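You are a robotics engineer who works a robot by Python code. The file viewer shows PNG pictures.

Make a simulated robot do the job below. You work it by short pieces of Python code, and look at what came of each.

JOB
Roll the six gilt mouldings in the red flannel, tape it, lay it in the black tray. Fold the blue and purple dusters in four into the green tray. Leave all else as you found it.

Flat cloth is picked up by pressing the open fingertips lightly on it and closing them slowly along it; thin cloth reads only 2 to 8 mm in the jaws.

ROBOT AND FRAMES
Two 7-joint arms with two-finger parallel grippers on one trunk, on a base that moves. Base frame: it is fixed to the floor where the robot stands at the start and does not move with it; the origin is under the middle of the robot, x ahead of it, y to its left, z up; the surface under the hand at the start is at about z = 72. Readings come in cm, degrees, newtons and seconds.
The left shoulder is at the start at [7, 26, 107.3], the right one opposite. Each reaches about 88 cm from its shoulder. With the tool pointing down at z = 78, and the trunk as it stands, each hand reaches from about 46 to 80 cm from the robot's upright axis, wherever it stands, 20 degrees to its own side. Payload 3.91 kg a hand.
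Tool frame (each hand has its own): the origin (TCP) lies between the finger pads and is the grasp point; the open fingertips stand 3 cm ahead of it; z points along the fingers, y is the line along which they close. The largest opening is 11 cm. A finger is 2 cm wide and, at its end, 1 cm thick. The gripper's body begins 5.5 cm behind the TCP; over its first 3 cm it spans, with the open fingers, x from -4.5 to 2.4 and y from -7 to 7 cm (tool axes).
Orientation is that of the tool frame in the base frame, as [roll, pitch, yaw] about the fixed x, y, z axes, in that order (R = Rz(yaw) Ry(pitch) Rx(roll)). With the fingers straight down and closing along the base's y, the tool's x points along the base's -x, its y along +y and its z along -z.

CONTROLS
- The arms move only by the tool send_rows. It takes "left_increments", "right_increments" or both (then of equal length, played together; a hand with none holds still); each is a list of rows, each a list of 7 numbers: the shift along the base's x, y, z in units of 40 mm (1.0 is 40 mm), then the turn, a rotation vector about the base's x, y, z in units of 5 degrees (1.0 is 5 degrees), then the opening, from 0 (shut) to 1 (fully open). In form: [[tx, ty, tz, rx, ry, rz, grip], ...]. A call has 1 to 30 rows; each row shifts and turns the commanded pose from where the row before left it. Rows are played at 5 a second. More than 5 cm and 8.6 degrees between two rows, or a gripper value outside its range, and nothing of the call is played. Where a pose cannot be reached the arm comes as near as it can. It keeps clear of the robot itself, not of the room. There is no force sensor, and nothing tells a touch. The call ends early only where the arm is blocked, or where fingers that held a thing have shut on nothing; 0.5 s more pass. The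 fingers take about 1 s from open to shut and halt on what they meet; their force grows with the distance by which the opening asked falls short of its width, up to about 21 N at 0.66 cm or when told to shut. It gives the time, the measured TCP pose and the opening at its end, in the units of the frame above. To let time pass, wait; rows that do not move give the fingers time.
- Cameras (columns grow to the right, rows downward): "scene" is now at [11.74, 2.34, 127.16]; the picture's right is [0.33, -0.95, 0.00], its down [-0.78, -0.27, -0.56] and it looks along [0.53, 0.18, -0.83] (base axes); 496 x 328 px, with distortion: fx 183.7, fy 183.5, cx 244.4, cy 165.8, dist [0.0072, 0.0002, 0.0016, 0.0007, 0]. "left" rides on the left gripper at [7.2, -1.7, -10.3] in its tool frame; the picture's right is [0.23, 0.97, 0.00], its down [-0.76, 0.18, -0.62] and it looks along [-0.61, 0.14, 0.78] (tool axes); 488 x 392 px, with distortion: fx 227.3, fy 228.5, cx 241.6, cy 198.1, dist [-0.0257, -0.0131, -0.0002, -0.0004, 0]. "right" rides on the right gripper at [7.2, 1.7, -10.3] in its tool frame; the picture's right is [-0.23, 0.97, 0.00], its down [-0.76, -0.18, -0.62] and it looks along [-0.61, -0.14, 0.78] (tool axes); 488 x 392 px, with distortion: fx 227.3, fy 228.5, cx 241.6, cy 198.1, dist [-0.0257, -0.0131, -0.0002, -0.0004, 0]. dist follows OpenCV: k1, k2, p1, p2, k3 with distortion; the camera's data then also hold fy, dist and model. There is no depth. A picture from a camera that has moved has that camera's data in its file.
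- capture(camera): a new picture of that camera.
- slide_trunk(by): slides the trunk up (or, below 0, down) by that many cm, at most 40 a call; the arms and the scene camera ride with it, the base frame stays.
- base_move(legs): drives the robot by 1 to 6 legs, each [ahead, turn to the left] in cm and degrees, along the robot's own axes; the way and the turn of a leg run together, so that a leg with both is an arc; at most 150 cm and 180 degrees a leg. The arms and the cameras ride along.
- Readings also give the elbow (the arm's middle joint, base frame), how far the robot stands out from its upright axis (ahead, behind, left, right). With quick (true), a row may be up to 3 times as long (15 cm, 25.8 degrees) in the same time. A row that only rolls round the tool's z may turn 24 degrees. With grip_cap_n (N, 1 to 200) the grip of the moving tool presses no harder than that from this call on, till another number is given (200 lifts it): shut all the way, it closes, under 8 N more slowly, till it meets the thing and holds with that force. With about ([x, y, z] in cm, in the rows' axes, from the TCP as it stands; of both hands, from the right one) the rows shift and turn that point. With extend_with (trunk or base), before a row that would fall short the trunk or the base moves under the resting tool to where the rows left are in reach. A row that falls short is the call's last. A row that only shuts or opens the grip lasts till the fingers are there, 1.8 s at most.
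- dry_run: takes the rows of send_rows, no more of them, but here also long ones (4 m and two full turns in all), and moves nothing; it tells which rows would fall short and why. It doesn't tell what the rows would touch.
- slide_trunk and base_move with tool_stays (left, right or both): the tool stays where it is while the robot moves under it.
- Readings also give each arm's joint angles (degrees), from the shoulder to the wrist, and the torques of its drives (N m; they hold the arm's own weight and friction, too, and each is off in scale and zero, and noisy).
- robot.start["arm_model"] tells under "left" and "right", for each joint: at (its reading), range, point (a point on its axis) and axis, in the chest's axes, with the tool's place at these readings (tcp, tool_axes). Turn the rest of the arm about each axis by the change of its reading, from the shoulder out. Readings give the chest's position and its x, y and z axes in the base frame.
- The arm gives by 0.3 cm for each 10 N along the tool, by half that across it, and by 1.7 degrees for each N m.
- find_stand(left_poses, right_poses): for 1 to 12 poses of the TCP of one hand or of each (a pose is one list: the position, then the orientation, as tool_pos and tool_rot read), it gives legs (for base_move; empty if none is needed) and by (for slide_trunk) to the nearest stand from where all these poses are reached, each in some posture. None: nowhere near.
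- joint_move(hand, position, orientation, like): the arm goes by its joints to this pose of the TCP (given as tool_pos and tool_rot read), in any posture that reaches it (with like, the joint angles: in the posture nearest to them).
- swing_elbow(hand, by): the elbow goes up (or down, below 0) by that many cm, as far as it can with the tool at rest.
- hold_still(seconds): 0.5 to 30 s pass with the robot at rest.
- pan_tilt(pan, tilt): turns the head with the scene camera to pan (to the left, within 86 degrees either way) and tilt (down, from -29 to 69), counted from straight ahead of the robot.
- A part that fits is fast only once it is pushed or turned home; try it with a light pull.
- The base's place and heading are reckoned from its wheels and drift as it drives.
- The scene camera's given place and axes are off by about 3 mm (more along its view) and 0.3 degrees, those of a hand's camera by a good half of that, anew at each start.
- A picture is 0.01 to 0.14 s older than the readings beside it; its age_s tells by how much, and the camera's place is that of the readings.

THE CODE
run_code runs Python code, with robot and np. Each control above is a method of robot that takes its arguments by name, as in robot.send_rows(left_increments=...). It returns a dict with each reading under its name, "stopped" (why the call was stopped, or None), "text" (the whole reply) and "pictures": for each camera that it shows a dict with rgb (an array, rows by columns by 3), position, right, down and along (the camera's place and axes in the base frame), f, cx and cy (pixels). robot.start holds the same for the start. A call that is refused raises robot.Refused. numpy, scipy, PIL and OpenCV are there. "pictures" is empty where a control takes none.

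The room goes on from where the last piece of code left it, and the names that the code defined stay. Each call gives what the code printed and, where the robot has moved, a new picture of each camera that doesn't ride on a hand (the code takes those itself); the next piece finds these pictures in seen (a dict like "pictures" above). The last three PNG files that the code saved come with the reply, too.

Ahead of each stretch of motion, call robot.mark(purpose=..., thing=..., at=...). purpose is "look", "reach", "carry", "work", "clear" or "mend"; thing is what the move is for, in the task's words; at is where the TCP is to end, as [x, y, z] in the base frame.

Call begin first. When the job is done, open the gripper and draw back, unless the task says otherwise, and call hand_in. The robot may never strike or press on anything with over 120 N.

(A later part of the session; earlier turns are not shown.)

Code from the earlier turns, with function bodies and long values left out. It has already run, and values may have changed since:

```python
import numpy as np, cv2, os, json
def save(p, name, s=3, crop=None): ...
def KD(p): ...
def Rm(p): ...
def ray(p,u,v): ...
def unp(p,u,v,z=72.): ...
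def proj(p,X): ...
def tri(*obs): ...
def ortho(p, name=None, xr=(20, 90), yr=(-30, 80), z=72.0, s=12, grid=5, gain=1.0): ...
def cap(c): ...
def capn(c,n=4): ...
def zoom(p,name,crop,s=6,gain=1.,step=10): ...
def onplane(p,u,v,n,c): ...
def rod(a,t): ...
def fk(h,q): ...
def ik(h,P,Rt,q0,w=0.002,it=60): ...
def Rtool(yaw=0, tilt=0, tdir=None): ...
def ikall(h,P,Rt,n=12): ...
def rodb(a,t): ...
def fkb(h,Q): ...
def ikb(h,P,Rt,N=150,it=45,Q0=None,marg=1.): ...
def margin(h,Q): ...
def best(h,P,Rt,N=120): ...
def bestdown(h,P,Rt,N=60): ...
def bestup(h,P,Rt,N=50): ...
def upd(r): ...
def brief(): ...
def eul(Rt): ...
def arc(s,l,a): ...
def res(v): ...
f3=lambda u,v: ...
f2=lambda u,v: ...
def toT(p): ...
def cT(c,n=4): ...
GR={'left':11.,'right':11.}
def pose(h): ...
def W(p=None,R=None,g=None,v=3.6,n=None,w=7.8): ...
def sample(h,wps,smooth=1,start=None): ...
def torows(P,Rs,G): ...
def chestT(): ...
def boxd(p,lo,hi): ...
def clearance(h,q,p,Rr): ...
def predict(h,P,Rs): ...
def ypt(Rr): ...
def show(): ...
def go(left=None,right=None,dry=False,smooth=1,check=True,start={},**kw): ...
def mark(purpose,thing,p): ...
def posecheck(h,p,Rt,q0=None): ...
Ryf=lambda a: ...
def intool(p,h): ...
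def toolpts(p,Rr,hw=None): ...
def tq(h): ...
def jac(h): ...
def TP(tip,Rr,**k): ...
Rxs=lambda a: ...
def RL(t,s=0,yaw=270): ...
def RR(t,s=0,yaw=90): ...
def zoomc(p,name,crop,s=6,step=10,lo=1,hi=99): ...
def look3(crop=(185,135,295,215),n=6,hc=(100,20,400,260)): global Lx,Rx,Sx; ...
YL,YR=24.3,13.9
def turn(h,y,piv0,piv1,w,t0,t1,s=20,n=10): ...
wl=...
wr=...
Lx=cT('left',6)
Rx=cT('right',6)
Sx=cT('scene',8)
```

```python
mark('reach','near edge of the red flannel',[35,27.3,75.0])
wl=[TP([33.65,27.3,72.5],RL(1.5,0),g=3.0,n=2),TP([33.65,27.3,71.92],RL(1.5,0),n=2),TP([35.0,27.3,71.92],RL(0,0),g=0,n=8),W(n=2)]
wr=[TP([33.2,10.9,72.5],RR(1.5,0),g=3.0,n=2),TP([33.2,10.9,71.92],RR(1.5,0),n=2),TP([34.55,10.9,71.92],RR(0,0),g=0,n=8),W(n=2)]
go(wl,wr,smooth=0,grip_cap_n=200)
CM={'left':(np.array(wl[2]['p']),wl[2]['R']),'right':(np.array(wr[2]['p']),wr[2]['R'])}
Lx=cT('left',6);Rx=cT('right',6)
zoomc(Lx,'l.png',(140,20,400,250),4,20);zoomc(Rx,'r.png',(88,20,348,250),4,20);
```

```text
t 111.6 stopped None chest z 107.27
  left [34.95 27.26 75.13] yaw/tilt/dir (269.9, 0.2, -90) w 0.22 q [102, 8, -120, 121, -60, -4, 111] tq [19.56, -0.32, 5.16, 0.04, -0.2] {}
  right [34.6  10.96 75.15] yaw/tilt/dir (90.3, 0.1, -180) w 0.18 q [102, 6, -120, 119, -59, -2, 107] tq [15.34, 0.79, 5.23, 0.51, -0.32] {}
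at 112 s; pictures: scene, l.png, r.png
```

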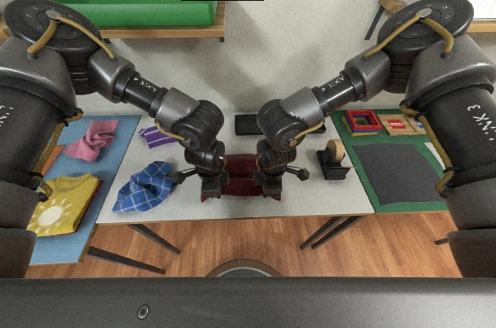

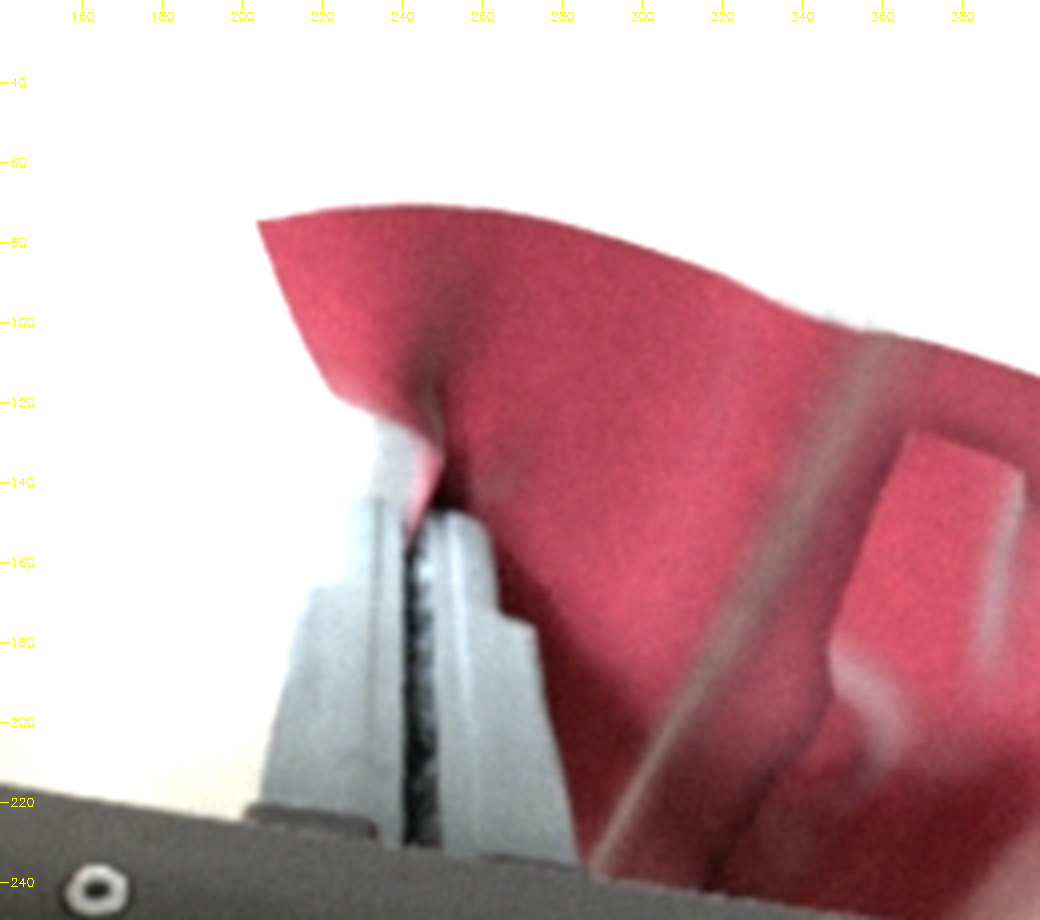

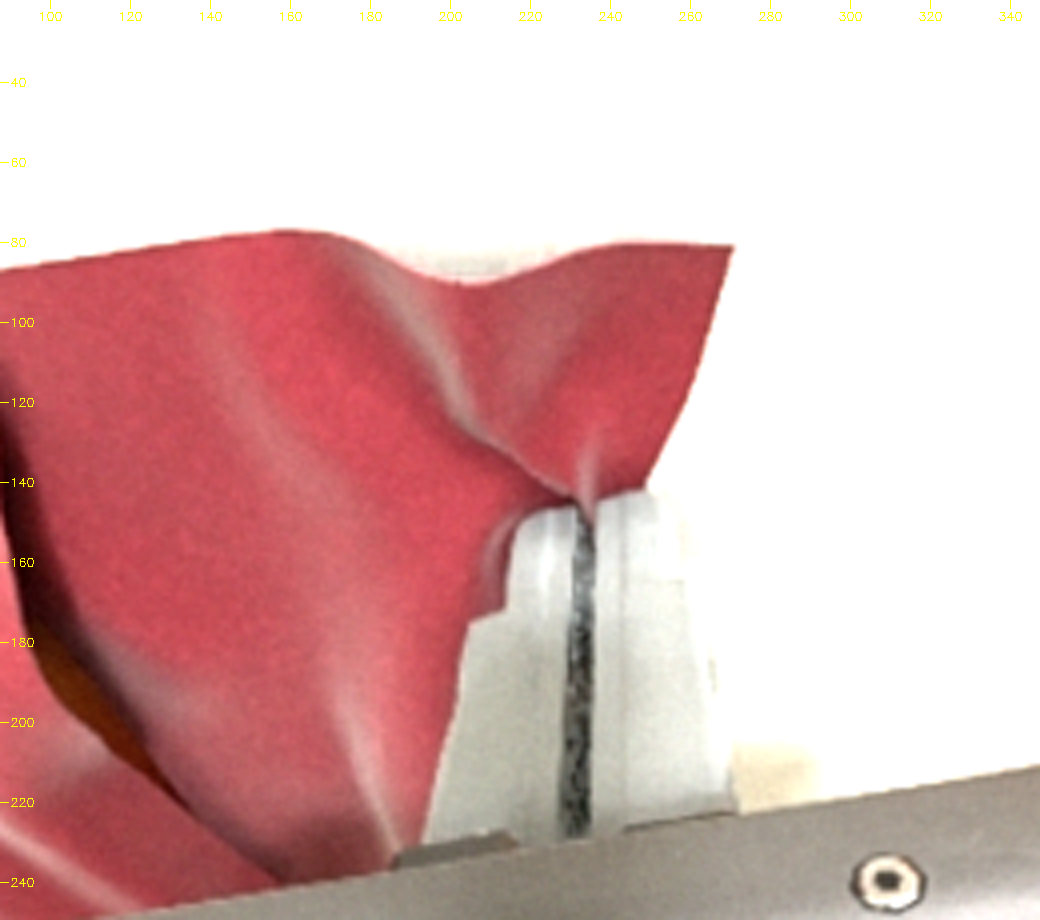

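```python
arcp=[(35.2,74.2,0,4),(37.3,77.6,0,12),(41,79.6,0,20),(45,79.9,0,25),(48.5,78.9,-2,27),(50.8,76.8,-6,27)]
wl=[TP([x,27.3,z],RL(t,s),v=2) for x,z,t,s in arcp]
wr=[TP([x,10.9,z],RR(t,s),v=2) for x,z,t,s in arcp]
S=sample('left',wl);w=predict('left',S[0],S[1])
go(wl,wr,dry=True,start=CM)
if w['shelfL']>1.8:
    mark('work','roll the red flannel round the mouldings',[51,28.6,79.5])
    go(wl,wr,start=CM)
    look3(hc=(60,0,440,280))
```

```text
pred left err 0.0 margin 19 {'shelfL': 2.1, 'tray': 4.4} q [99, 26, -115, 91, -44, 22, 75]
rows {'left': 14, 'right': 14}
 pred left err 0.0 margin 19 {'shelfL': 2.1, 'tray': 4.4} q [99, 26, -115, 91, -44, 22, 75]
 pred right err 0.0 margin 22 {} q [99, 21, -116, 87, -44, 25, 72]
every row is in reach
t 115.2 stopped None chest z 107.3
  left [51.08 28.56 79.54] yaw/tilt/dir (271.2, 28.0, -102) w 0.22 q [99, 26, -115, 92, -44, 22, 75] tq [24.15, 0.9, 6.55, -1.29, -0.16] {'shelfL': 2.2, 'tray': 4.5}
  right [51.13  9.58 79.55] yaw/tilt/dir (88.8, 27.6, 102) w 0.18 q [98, 21, -115, 87, -45, 25, 72] tq [20.94, 1.33, 7.08, -0.79, -0.03] {}
at 115 s; pictures: scene, l.png, r.png, s.png
```

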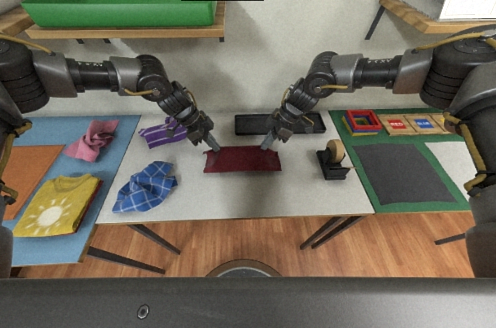

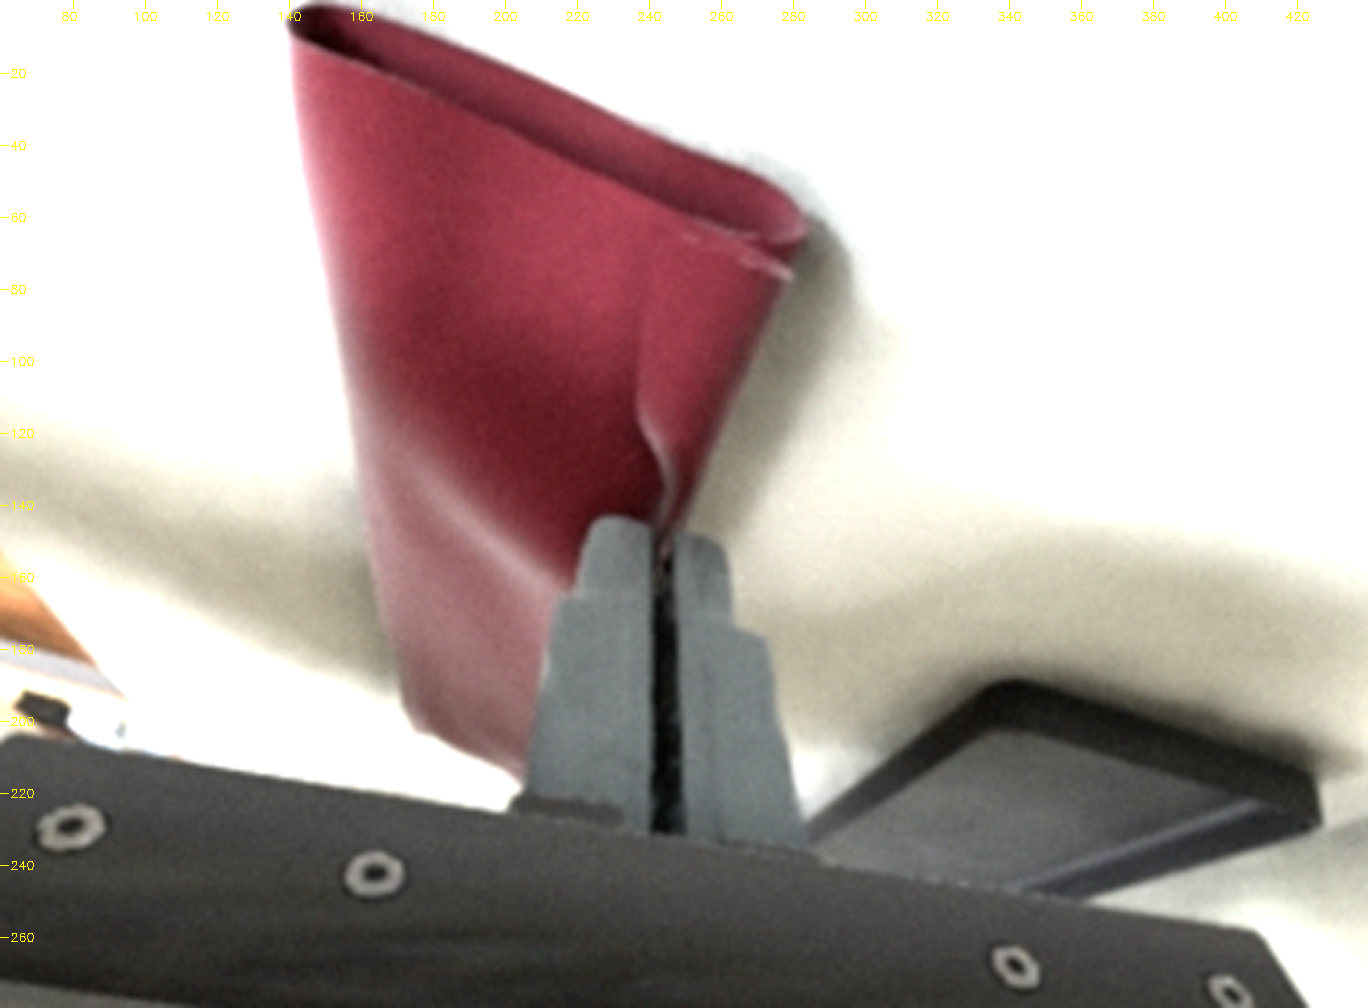

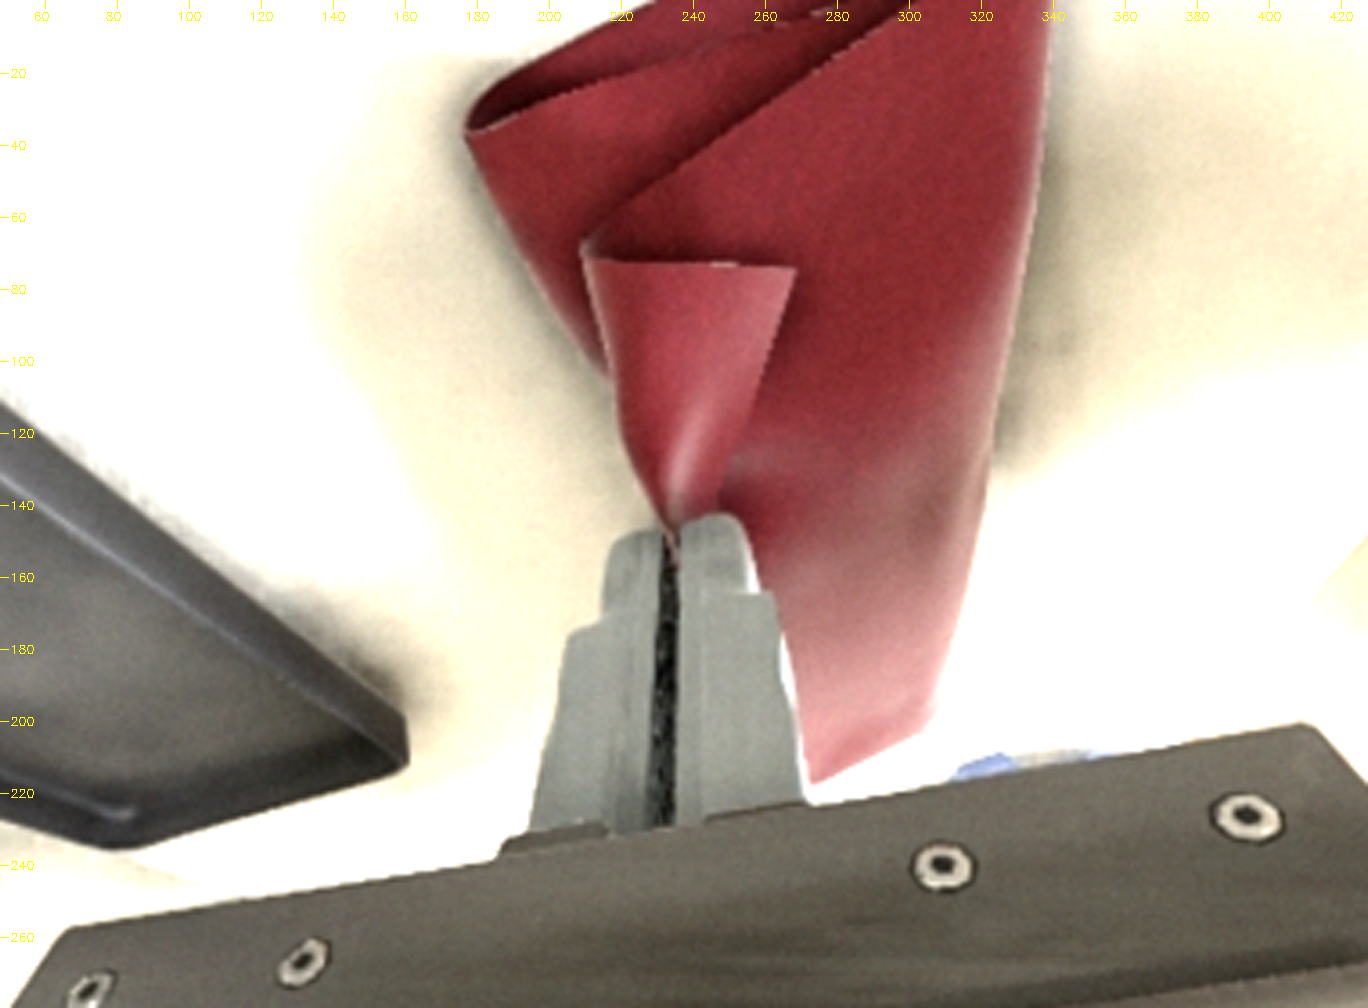

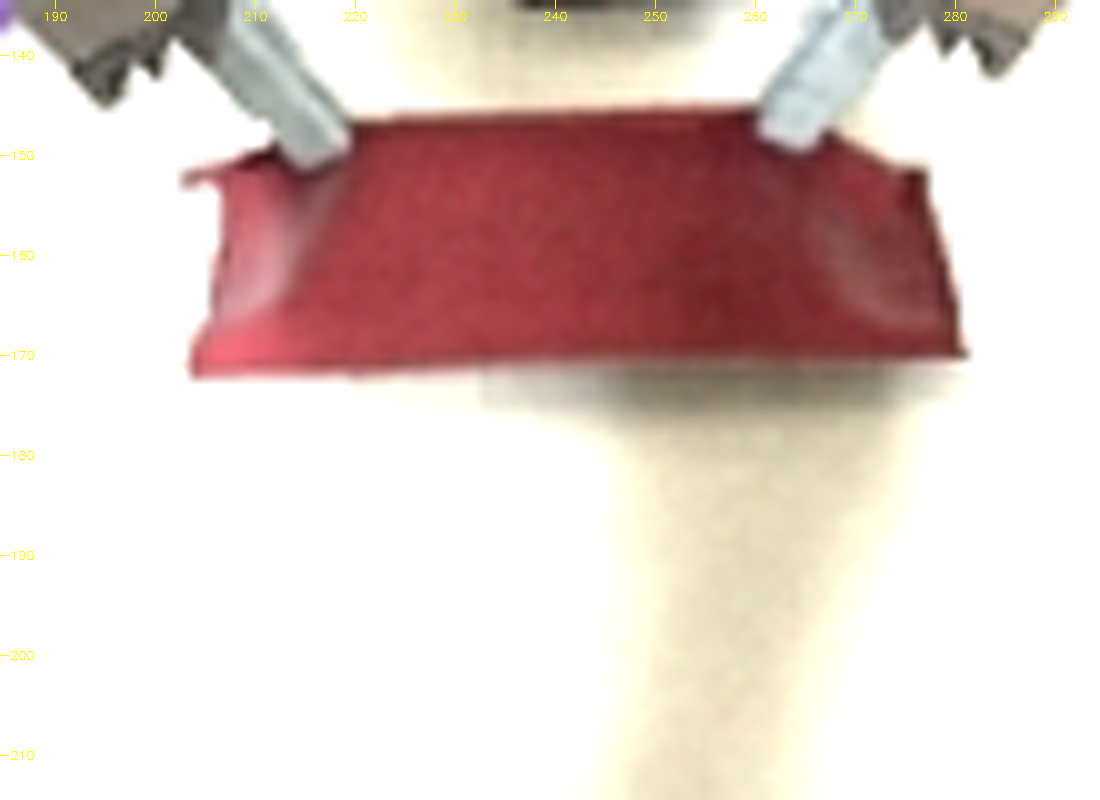

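```python
arcp=[(51.9,75.2,-8,27),(52.4,73.7,-10,27)]
wl=[TP([x,27.3,z],RL(t,s),v=.7) for x,z,t,s in arcp]
wr=[TP([x,10.9,z],RR(t,s),v=.7) for x,z,t,s in arcp]
go(wl,wr)
look3(hc=(60,0,440,280))
for u,v in [(204,172),(240,171),(280,170)]: print(unp(Sx,u,v,72.8))
```

```text
t 117.0 stopped None chest z 107.31
  left [52.93 28.68 76.41] yaw/tilt/dir (272.6, 28.7, -109) w 0.22 q [96, 22, -118, 81, -43, 29, 72] tq [25.11, 2.02, 5.68, -1.36, -0.22] {'shelfL': 4.0}
  right [52.86  9.65 76.32] yaw/tilt/dir (87.7, 28.8, 109) w 0.18 q [95, 17, -117, 76, -45, 32, 68] tq [21.84, 1.71, 6.56, -1.04, -0.25] {}
[43.42 32.49 72.8 ]
[43.38 19.75 72.8 ]
[43.3   5.49 72.8 ]
at 117 s; pictures: scene, l.png, r.png, s.png
```

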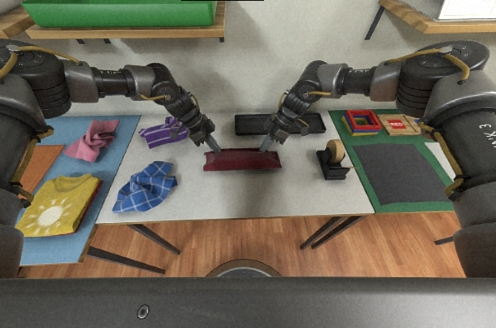

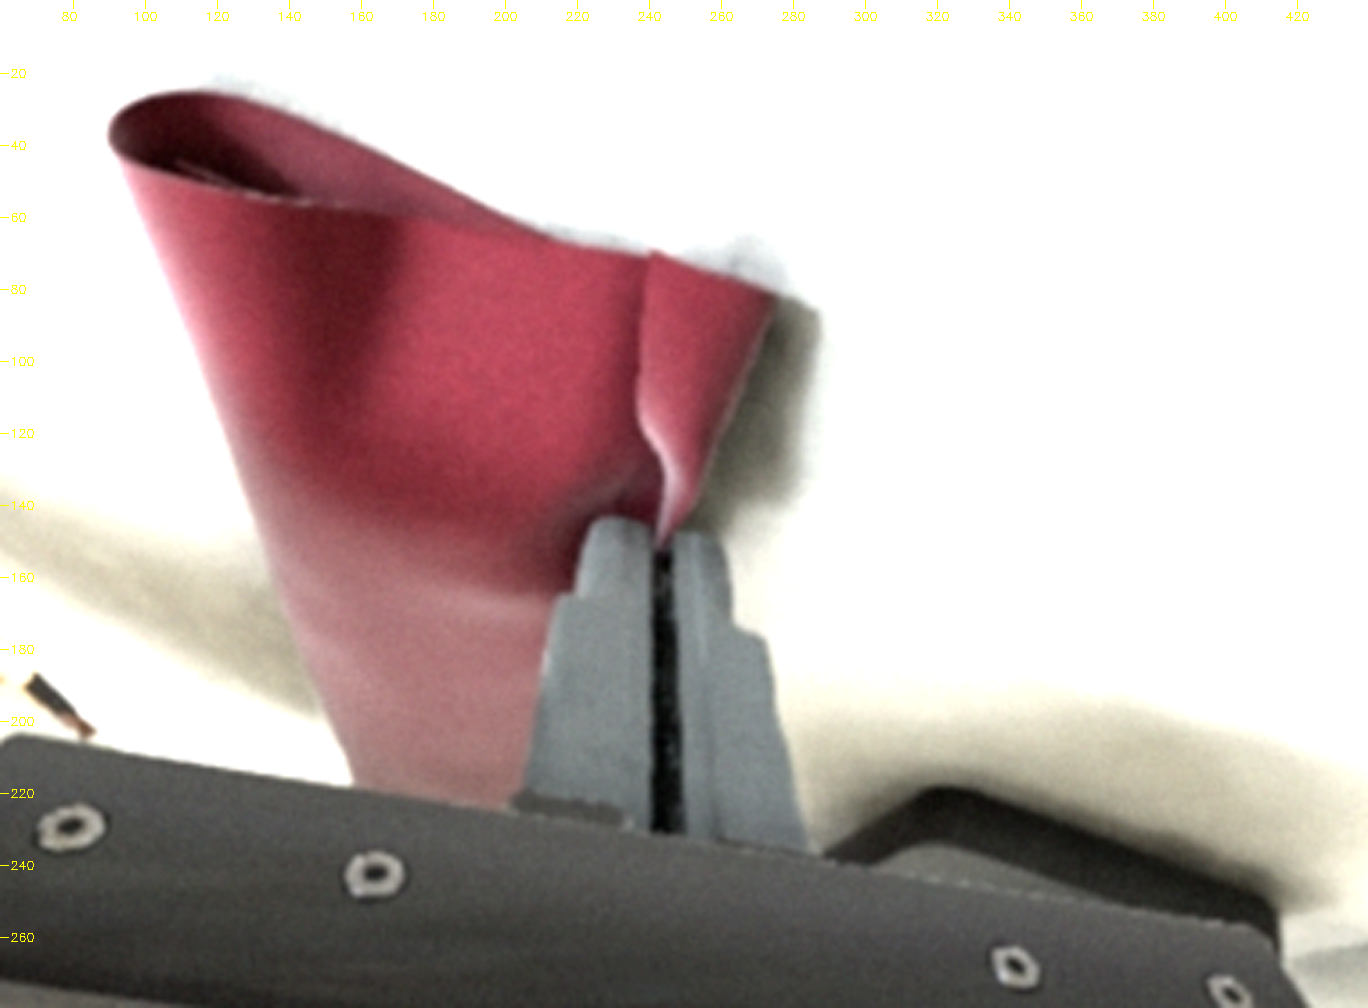

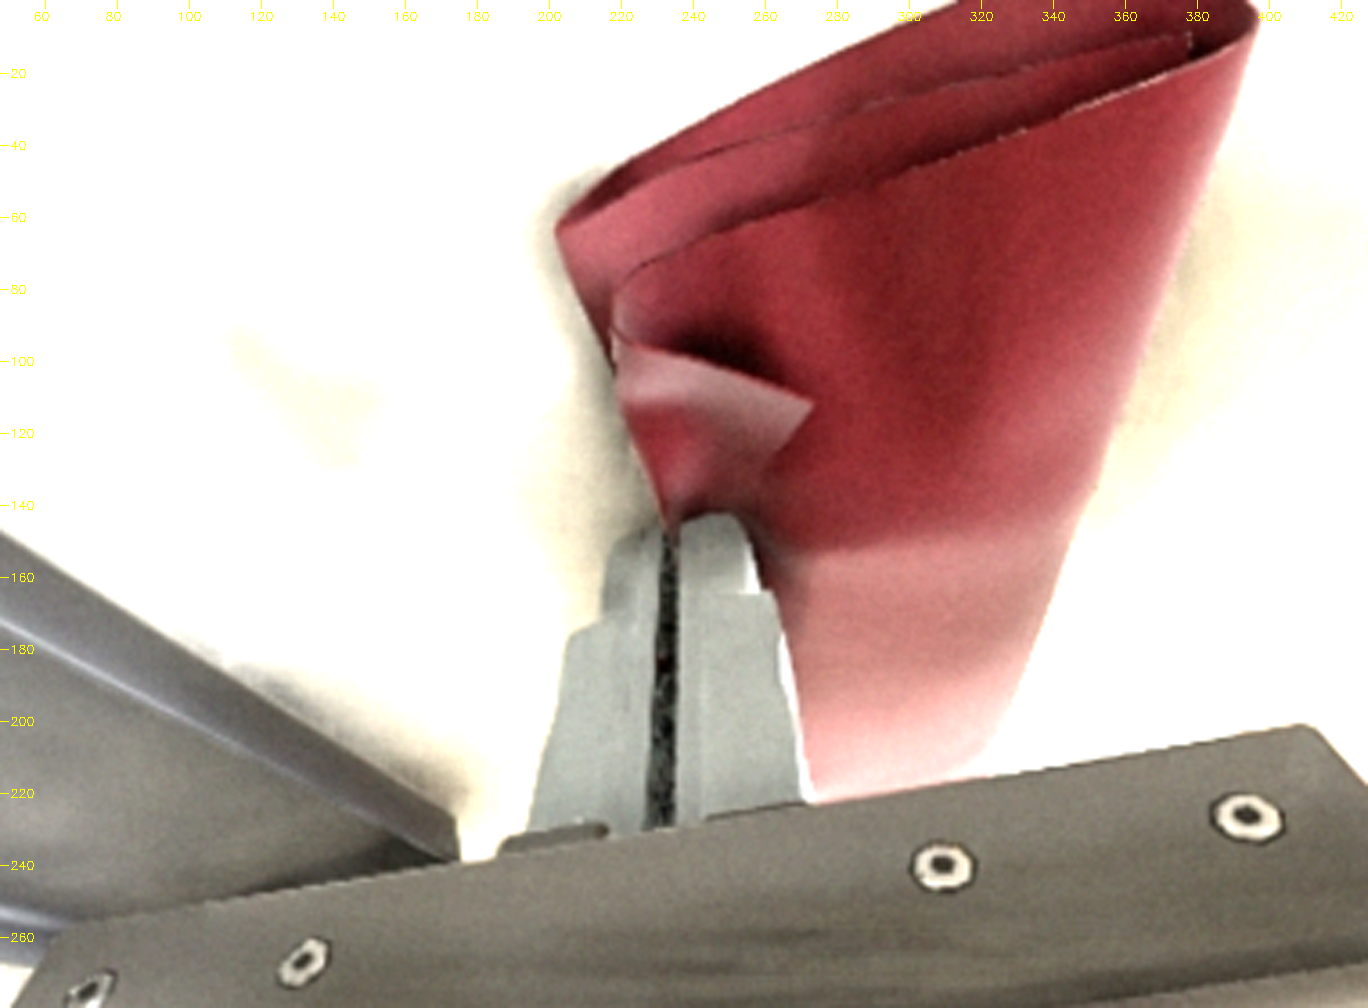

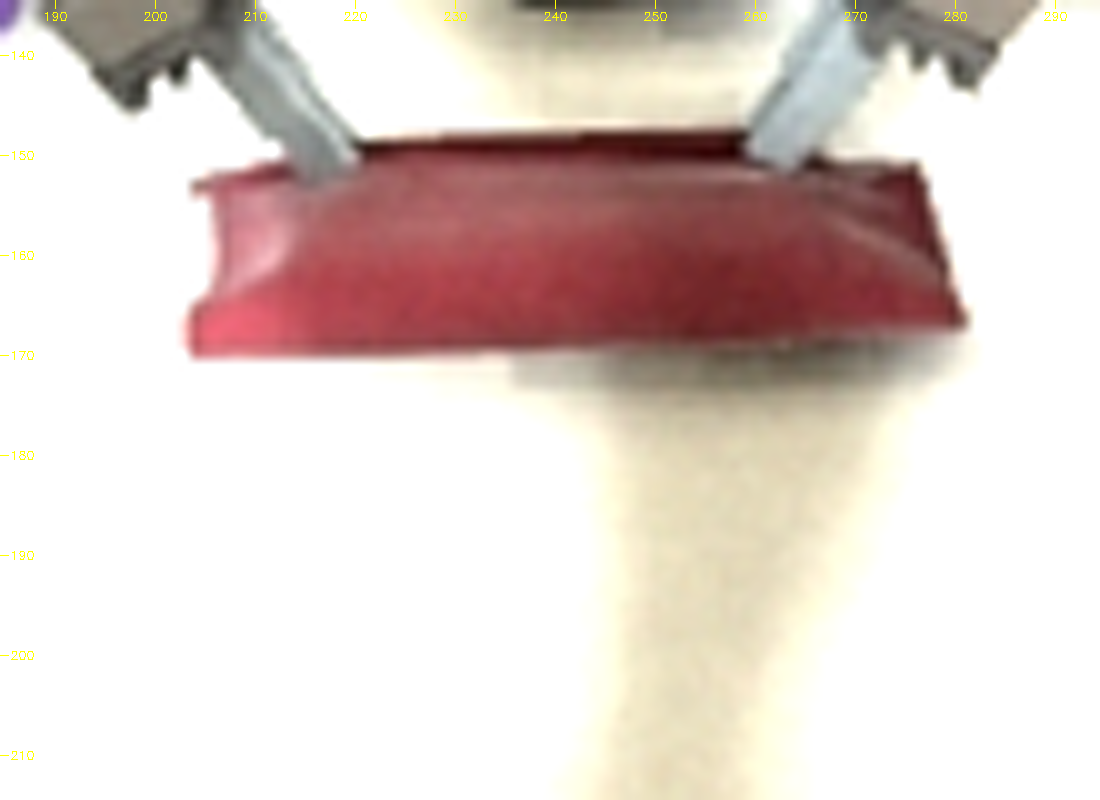

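```python
mark('clear','red flannel',[51,32,79.5])
wl=[TP([53.1,27.3,73.75],RL(-10,27),g=1.4,n=2),TP([54.2,28.2,75.6],RL(-4,27),v=1.2),TP([51.5,30.5,77.3],RL(0,25),g=3,v=1.8)]
wr=[TP([53.1,10.9,73.75],RR(-10,27),g=1.4,n=2),TP([54.2,10.0,75.6],RR(-4,27),v=1.2),TP([51.5,7.7,77.3],RR(0,25),g=3,v=1.8)]
S=sample('left',wl);w=predict('left',S[0],S[1])
go(wl,wr)
look3(hc=(60,0,440,280))
```

```text
pred left err 0.0 margin 28 {'shelfL': 2.0, 'tray': 4.3, 'table': 7.2} q [102, 30, -118, 97, -43, 16, 73]
t 119.0 stopped None chest z 107.25
  left [51.45 31.84 79.86] yaw/tilt/dir (270.4, 24.6, -90) w 3.0 q [101, 30, -117, 97, -44, 16, 73] tq [23.6, -1.87, 7.37, -1.2, 0.48] {'shelfL': 2.1, 'tray': 4.4}
  right [51.52  6.28 79.93] yaw/tilt/dir (89.6, 24.9, 90) w 3.03 q [101, 25, -117, 92, -44, 19, 70] tq [20.98, -0.04, 9.22, -0.14, 0.77] {}
at 119 s; pictures: scene, l.png, r.png, s.png
```

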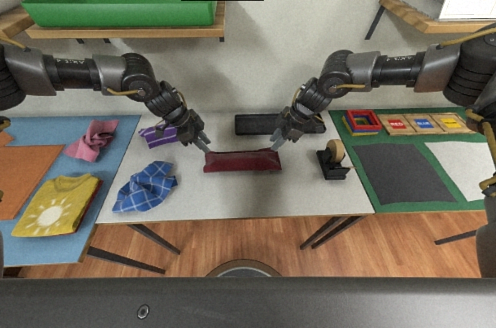

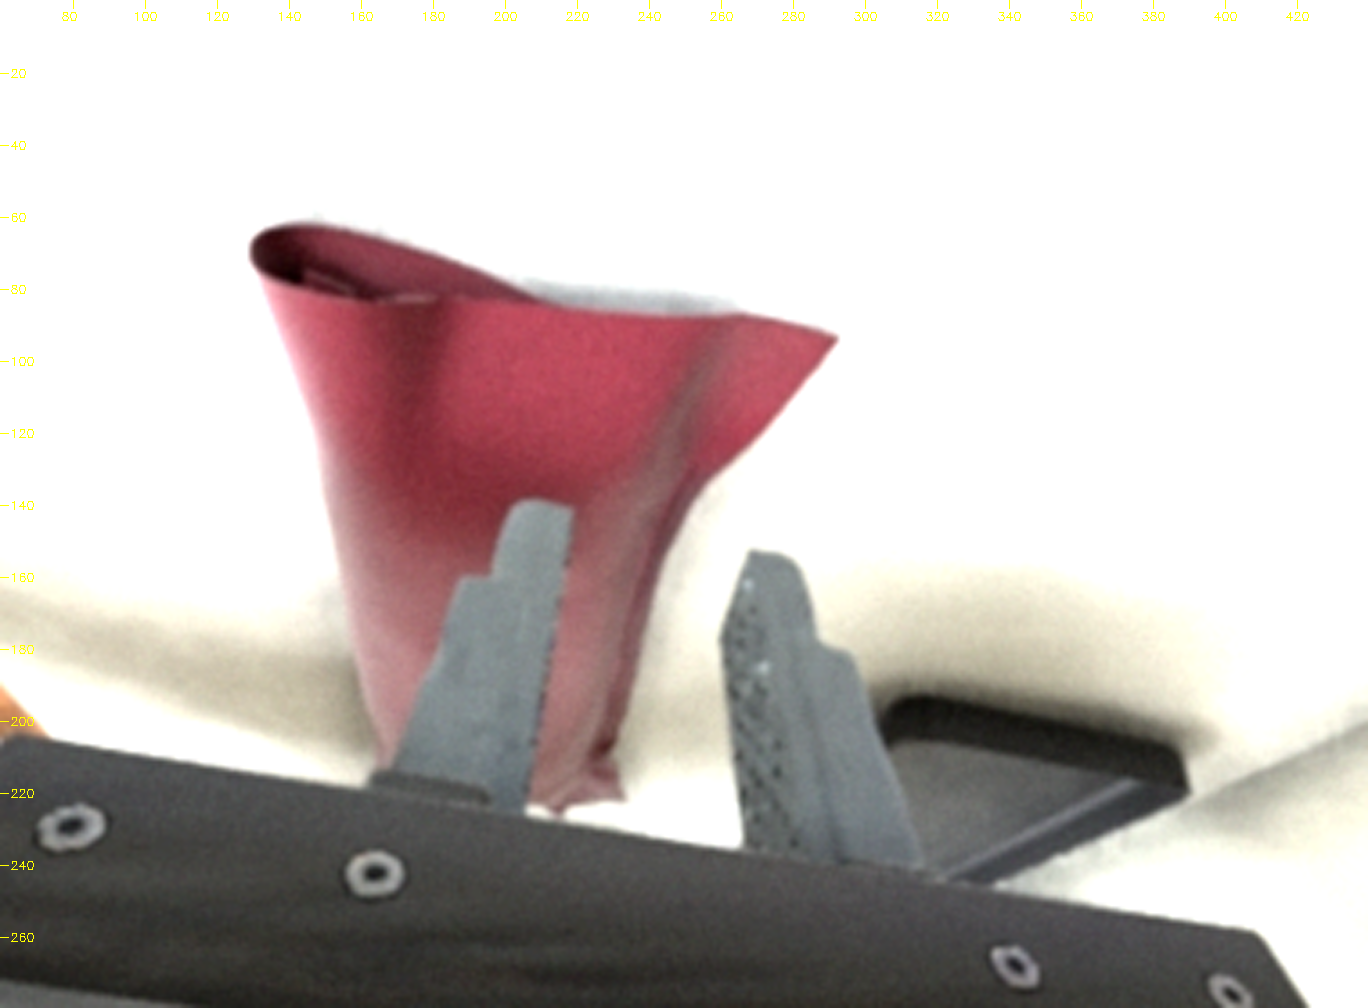

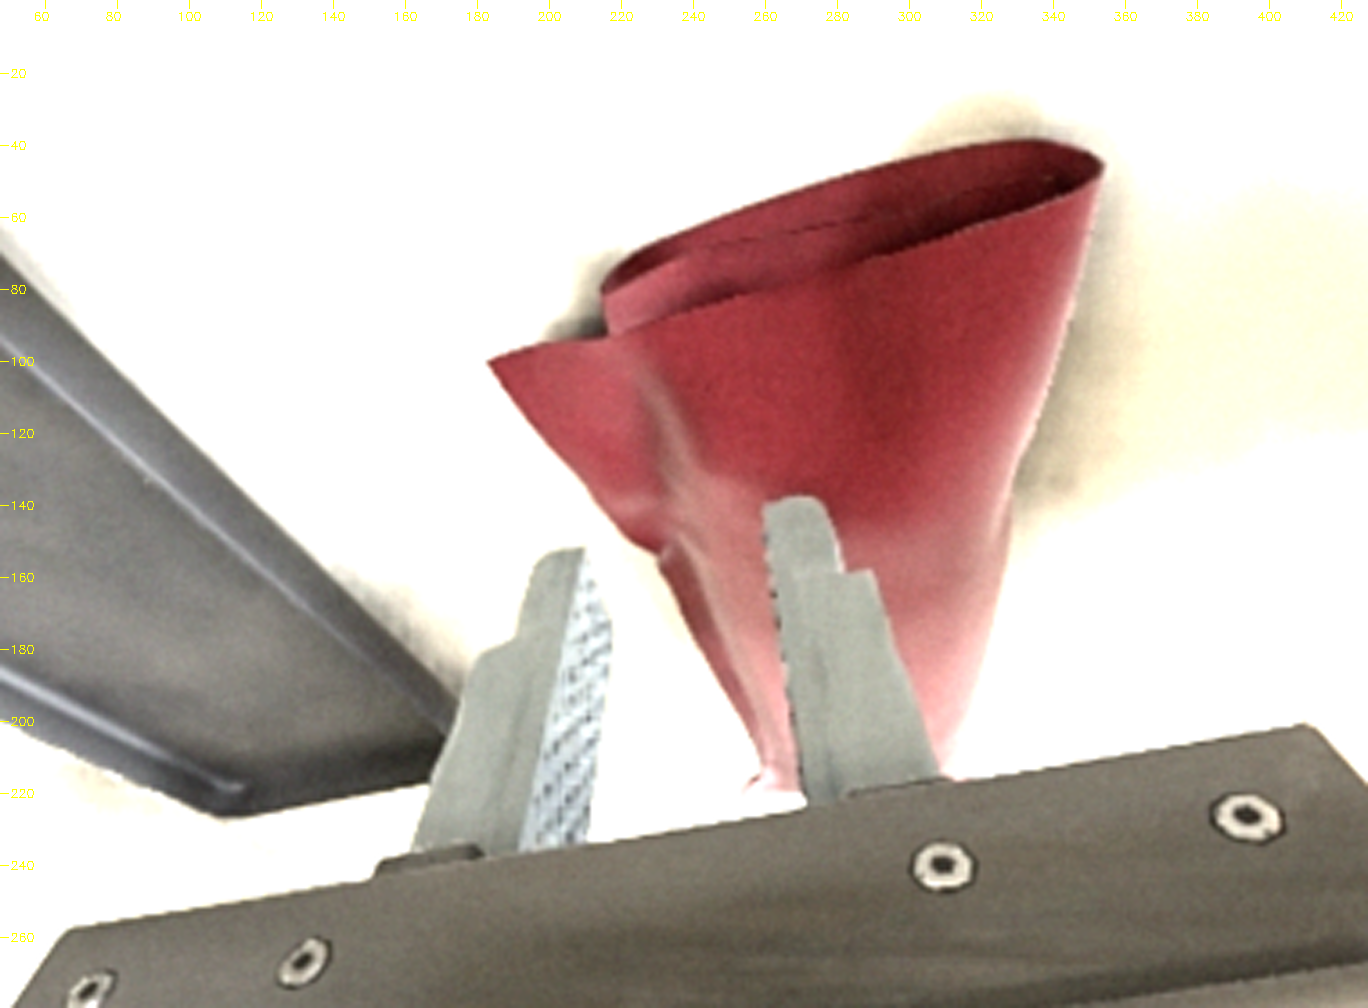

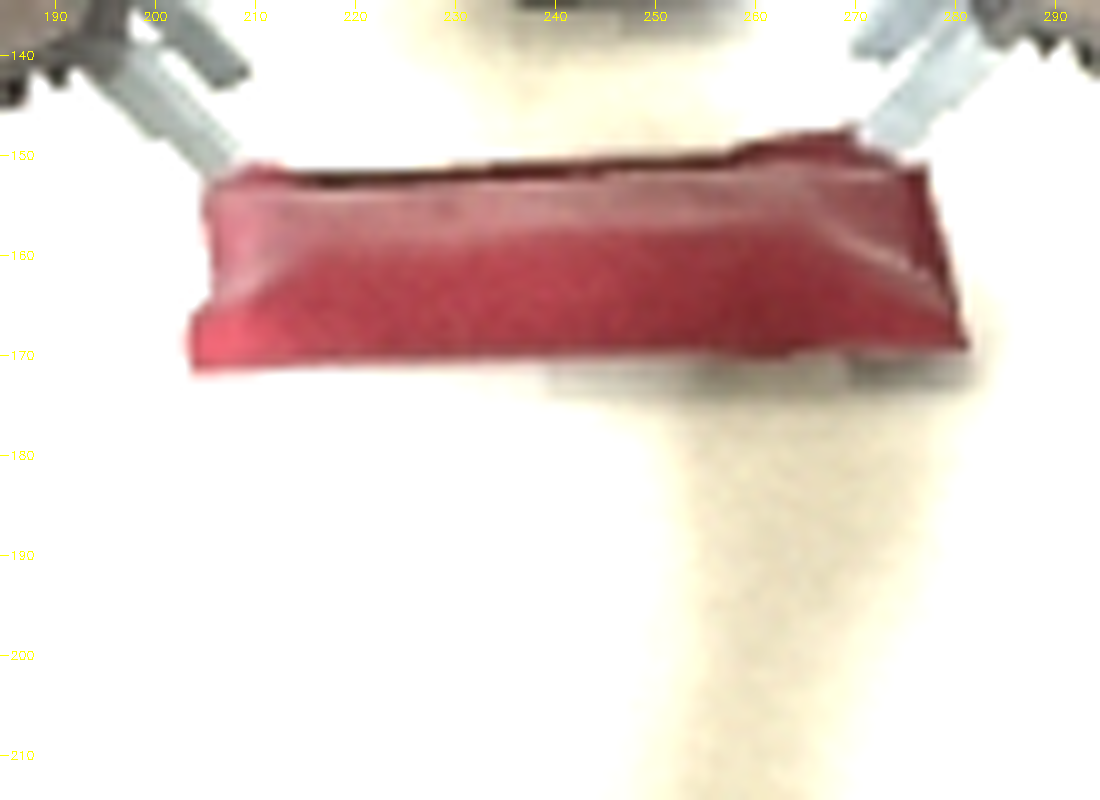

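```python
print(Lx['position'],Rx['position'])
def cross2(pa,uva,pb,uvb):
    o1,d1=ray(pa,*uva);o2,d2=ray(pb,*uvb)
    A=np.array([[d1[0],-d2[0]],[d1[2],-d2[2]]]);t=np.linalg.solve(A,[o2[0]-o1[0],o2[2]-o1[2]]);return o1+t[0]*d1,o2+t[1]*d2
print('edge',cross2(Lx,(238,180),Sx,(230,151)))
print('edge',cross2(Rx,(245,188),Sx,(250,150.2)))
print('valley',cross2(Lx,(233,180),Sx,(230,153)))
print('near side',cross2(Lx,(158,180),Sx,(230,170.5)))
print('L corner',tri((Lx,292,93.5),(Sx,204.5,151)))
for z in (73,74): print(unp(Lx,292,93.5,z),unp(Rx,183,100.5,z),unp(Rx,214,81,z),unp(Lx,129,69,z),unp(Rx,354,45,z))
ortho(Lx,'l.png',xr=(40,60),yr=(12,38),z=73,s=36,gain=2.0,grid=2);ortho(Rx,'r.png',xr=(40,60),yr=(0,26),z=73,s=36,gain=1.7,grid=2);
```

```text
[49.8  42.73 86.2 ] [49.82 -4.74 86.23]
edge (array([52.77, 21.06, 72.69]), array([52.77, 23.39, 72.69]))
edge (array([53.28, 19.82, 72.23]), array([53.28, 15.65, 72.23]))
valley (array([52.36, 19.69, 71.98]), array([52.36, 23.43, 71.98]))
near side (array([43.64, 17.8 , 72.87]), array([43.64, 23.29, 72.87]))
L corner (array([53.82, 33.18, 72.35]), [0.35, 0.35])
[53.94 33.36 73.  ] [54.71  5.1  73.  ] [52.24  4.32 73.  ] [43.32 32.14 73.  ] [43.62  4.3  73.  ]
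[53.62 34.07 74.  ] [54.34  4.36 74.  ] [52.06  3.63 74.  ] [43.81 32.94 74.  ] [44.08  3.61 74.  ]
at 119 s; pictures: l.png, r.png
```

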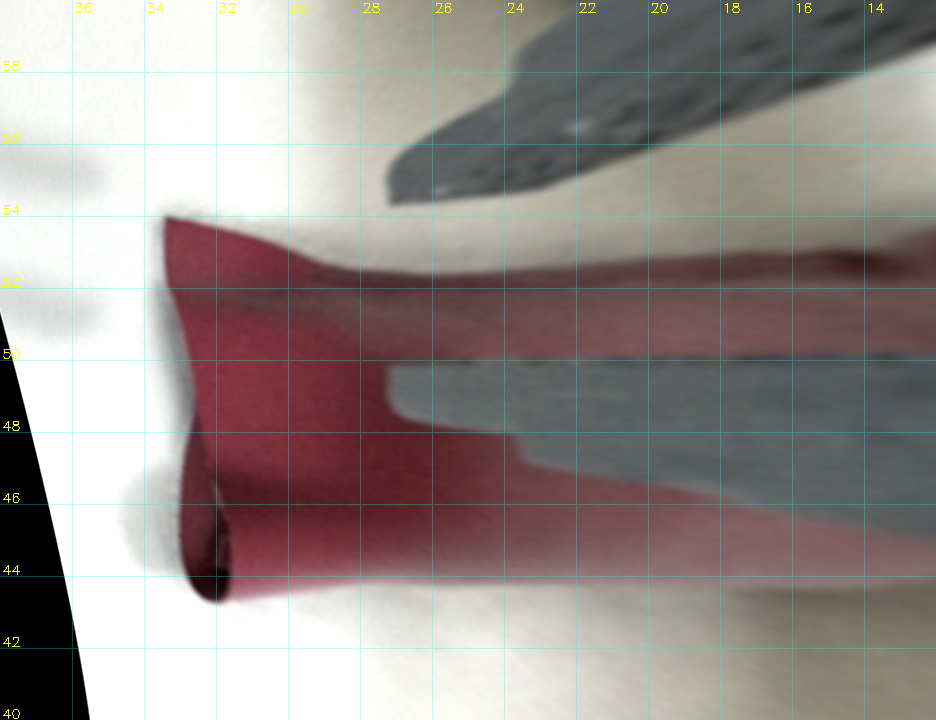

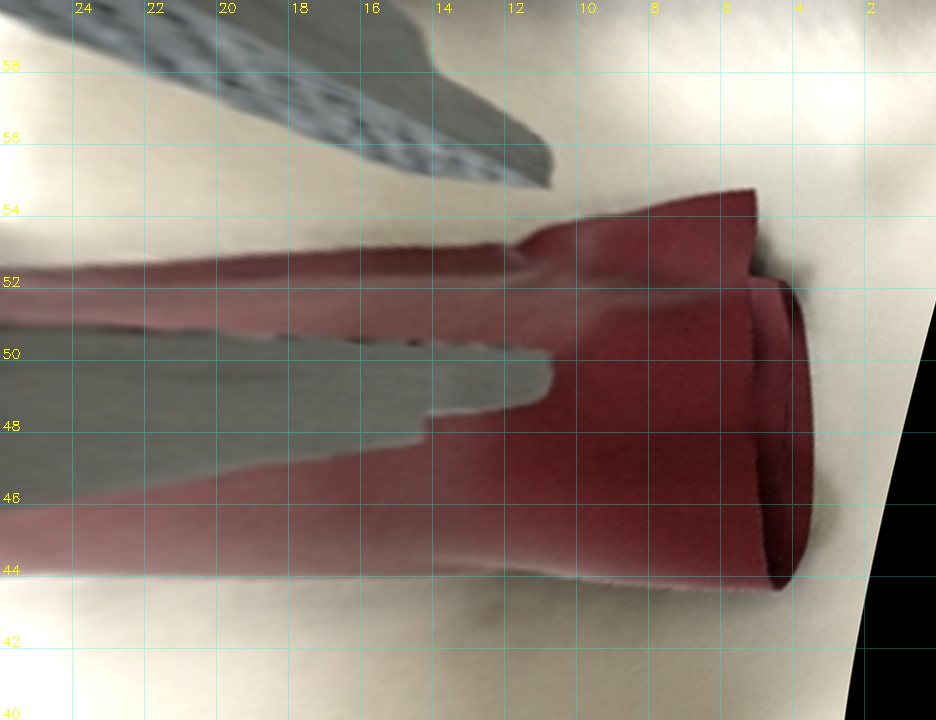

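```python
mark('reach','ends of the flannel roll',[51,31,75.1])
wl=[TP([51.0,31.0,75.0],RL(0,10),g=3.8,v=1.5,w=6),TP([51.0,31.0,72.9],RL(0,2),v=1,w=5),TP([51.0,31.0,72.05],RL(0,0),n=2),TP([49.9,31.0,72.0],RL(0,0),g=0,n=8),W(n=2)]
wr=[TP([51.3,6.8,75.0],RR(0,10),g=3.8,v=1.5,w=6),TP([51.3,6.8,72.9],RR(0,2),v=1,w=5),TP([51.3,6.8,72.05],RR(0,0),n=2),TP([50.2,6.8,72.0],RR(0,0),g=0,n=8),W(n=2)]
S=sample('left',wl);w=predict('left',S[0],S[1])
go(wl,wr,smooth=0)
CM={'left':(np.array(wl[3]['p']),wl[3]['R']),'right':(np.array(wr[3]['p']),wr[3]['R'])}
look3(hc=(60,0,440,280))
```

```text
pred left err 0.0 margin 22 {'shelfL': 2.0, 'tray': 4.2} q [102, 12, -124, 92, -58, 10, 82]
t 122.8 stopped None chest z 107.28
  left [49.9  30.9  75.26] yaw/tilt/dir (269.8, 0.4, -14) w 0.3 q [102, 12, -124, 92, -58, 10, 82] tq [20.5, 0.08, 4.14, -0.57, -0.28] {'shelfL': 4.6}
  right [50.13  6.84 75.2 ] yaw/tilt/dir (90.2, 0.1, 0) w 0.85 q [102, 8, -126, 88, -57, 13, 78] tq [18.2, 0.65, 5.38, 0.02, -0.47] {}
at 123 s; pictures: scene, l.png, r.png, s.png
```

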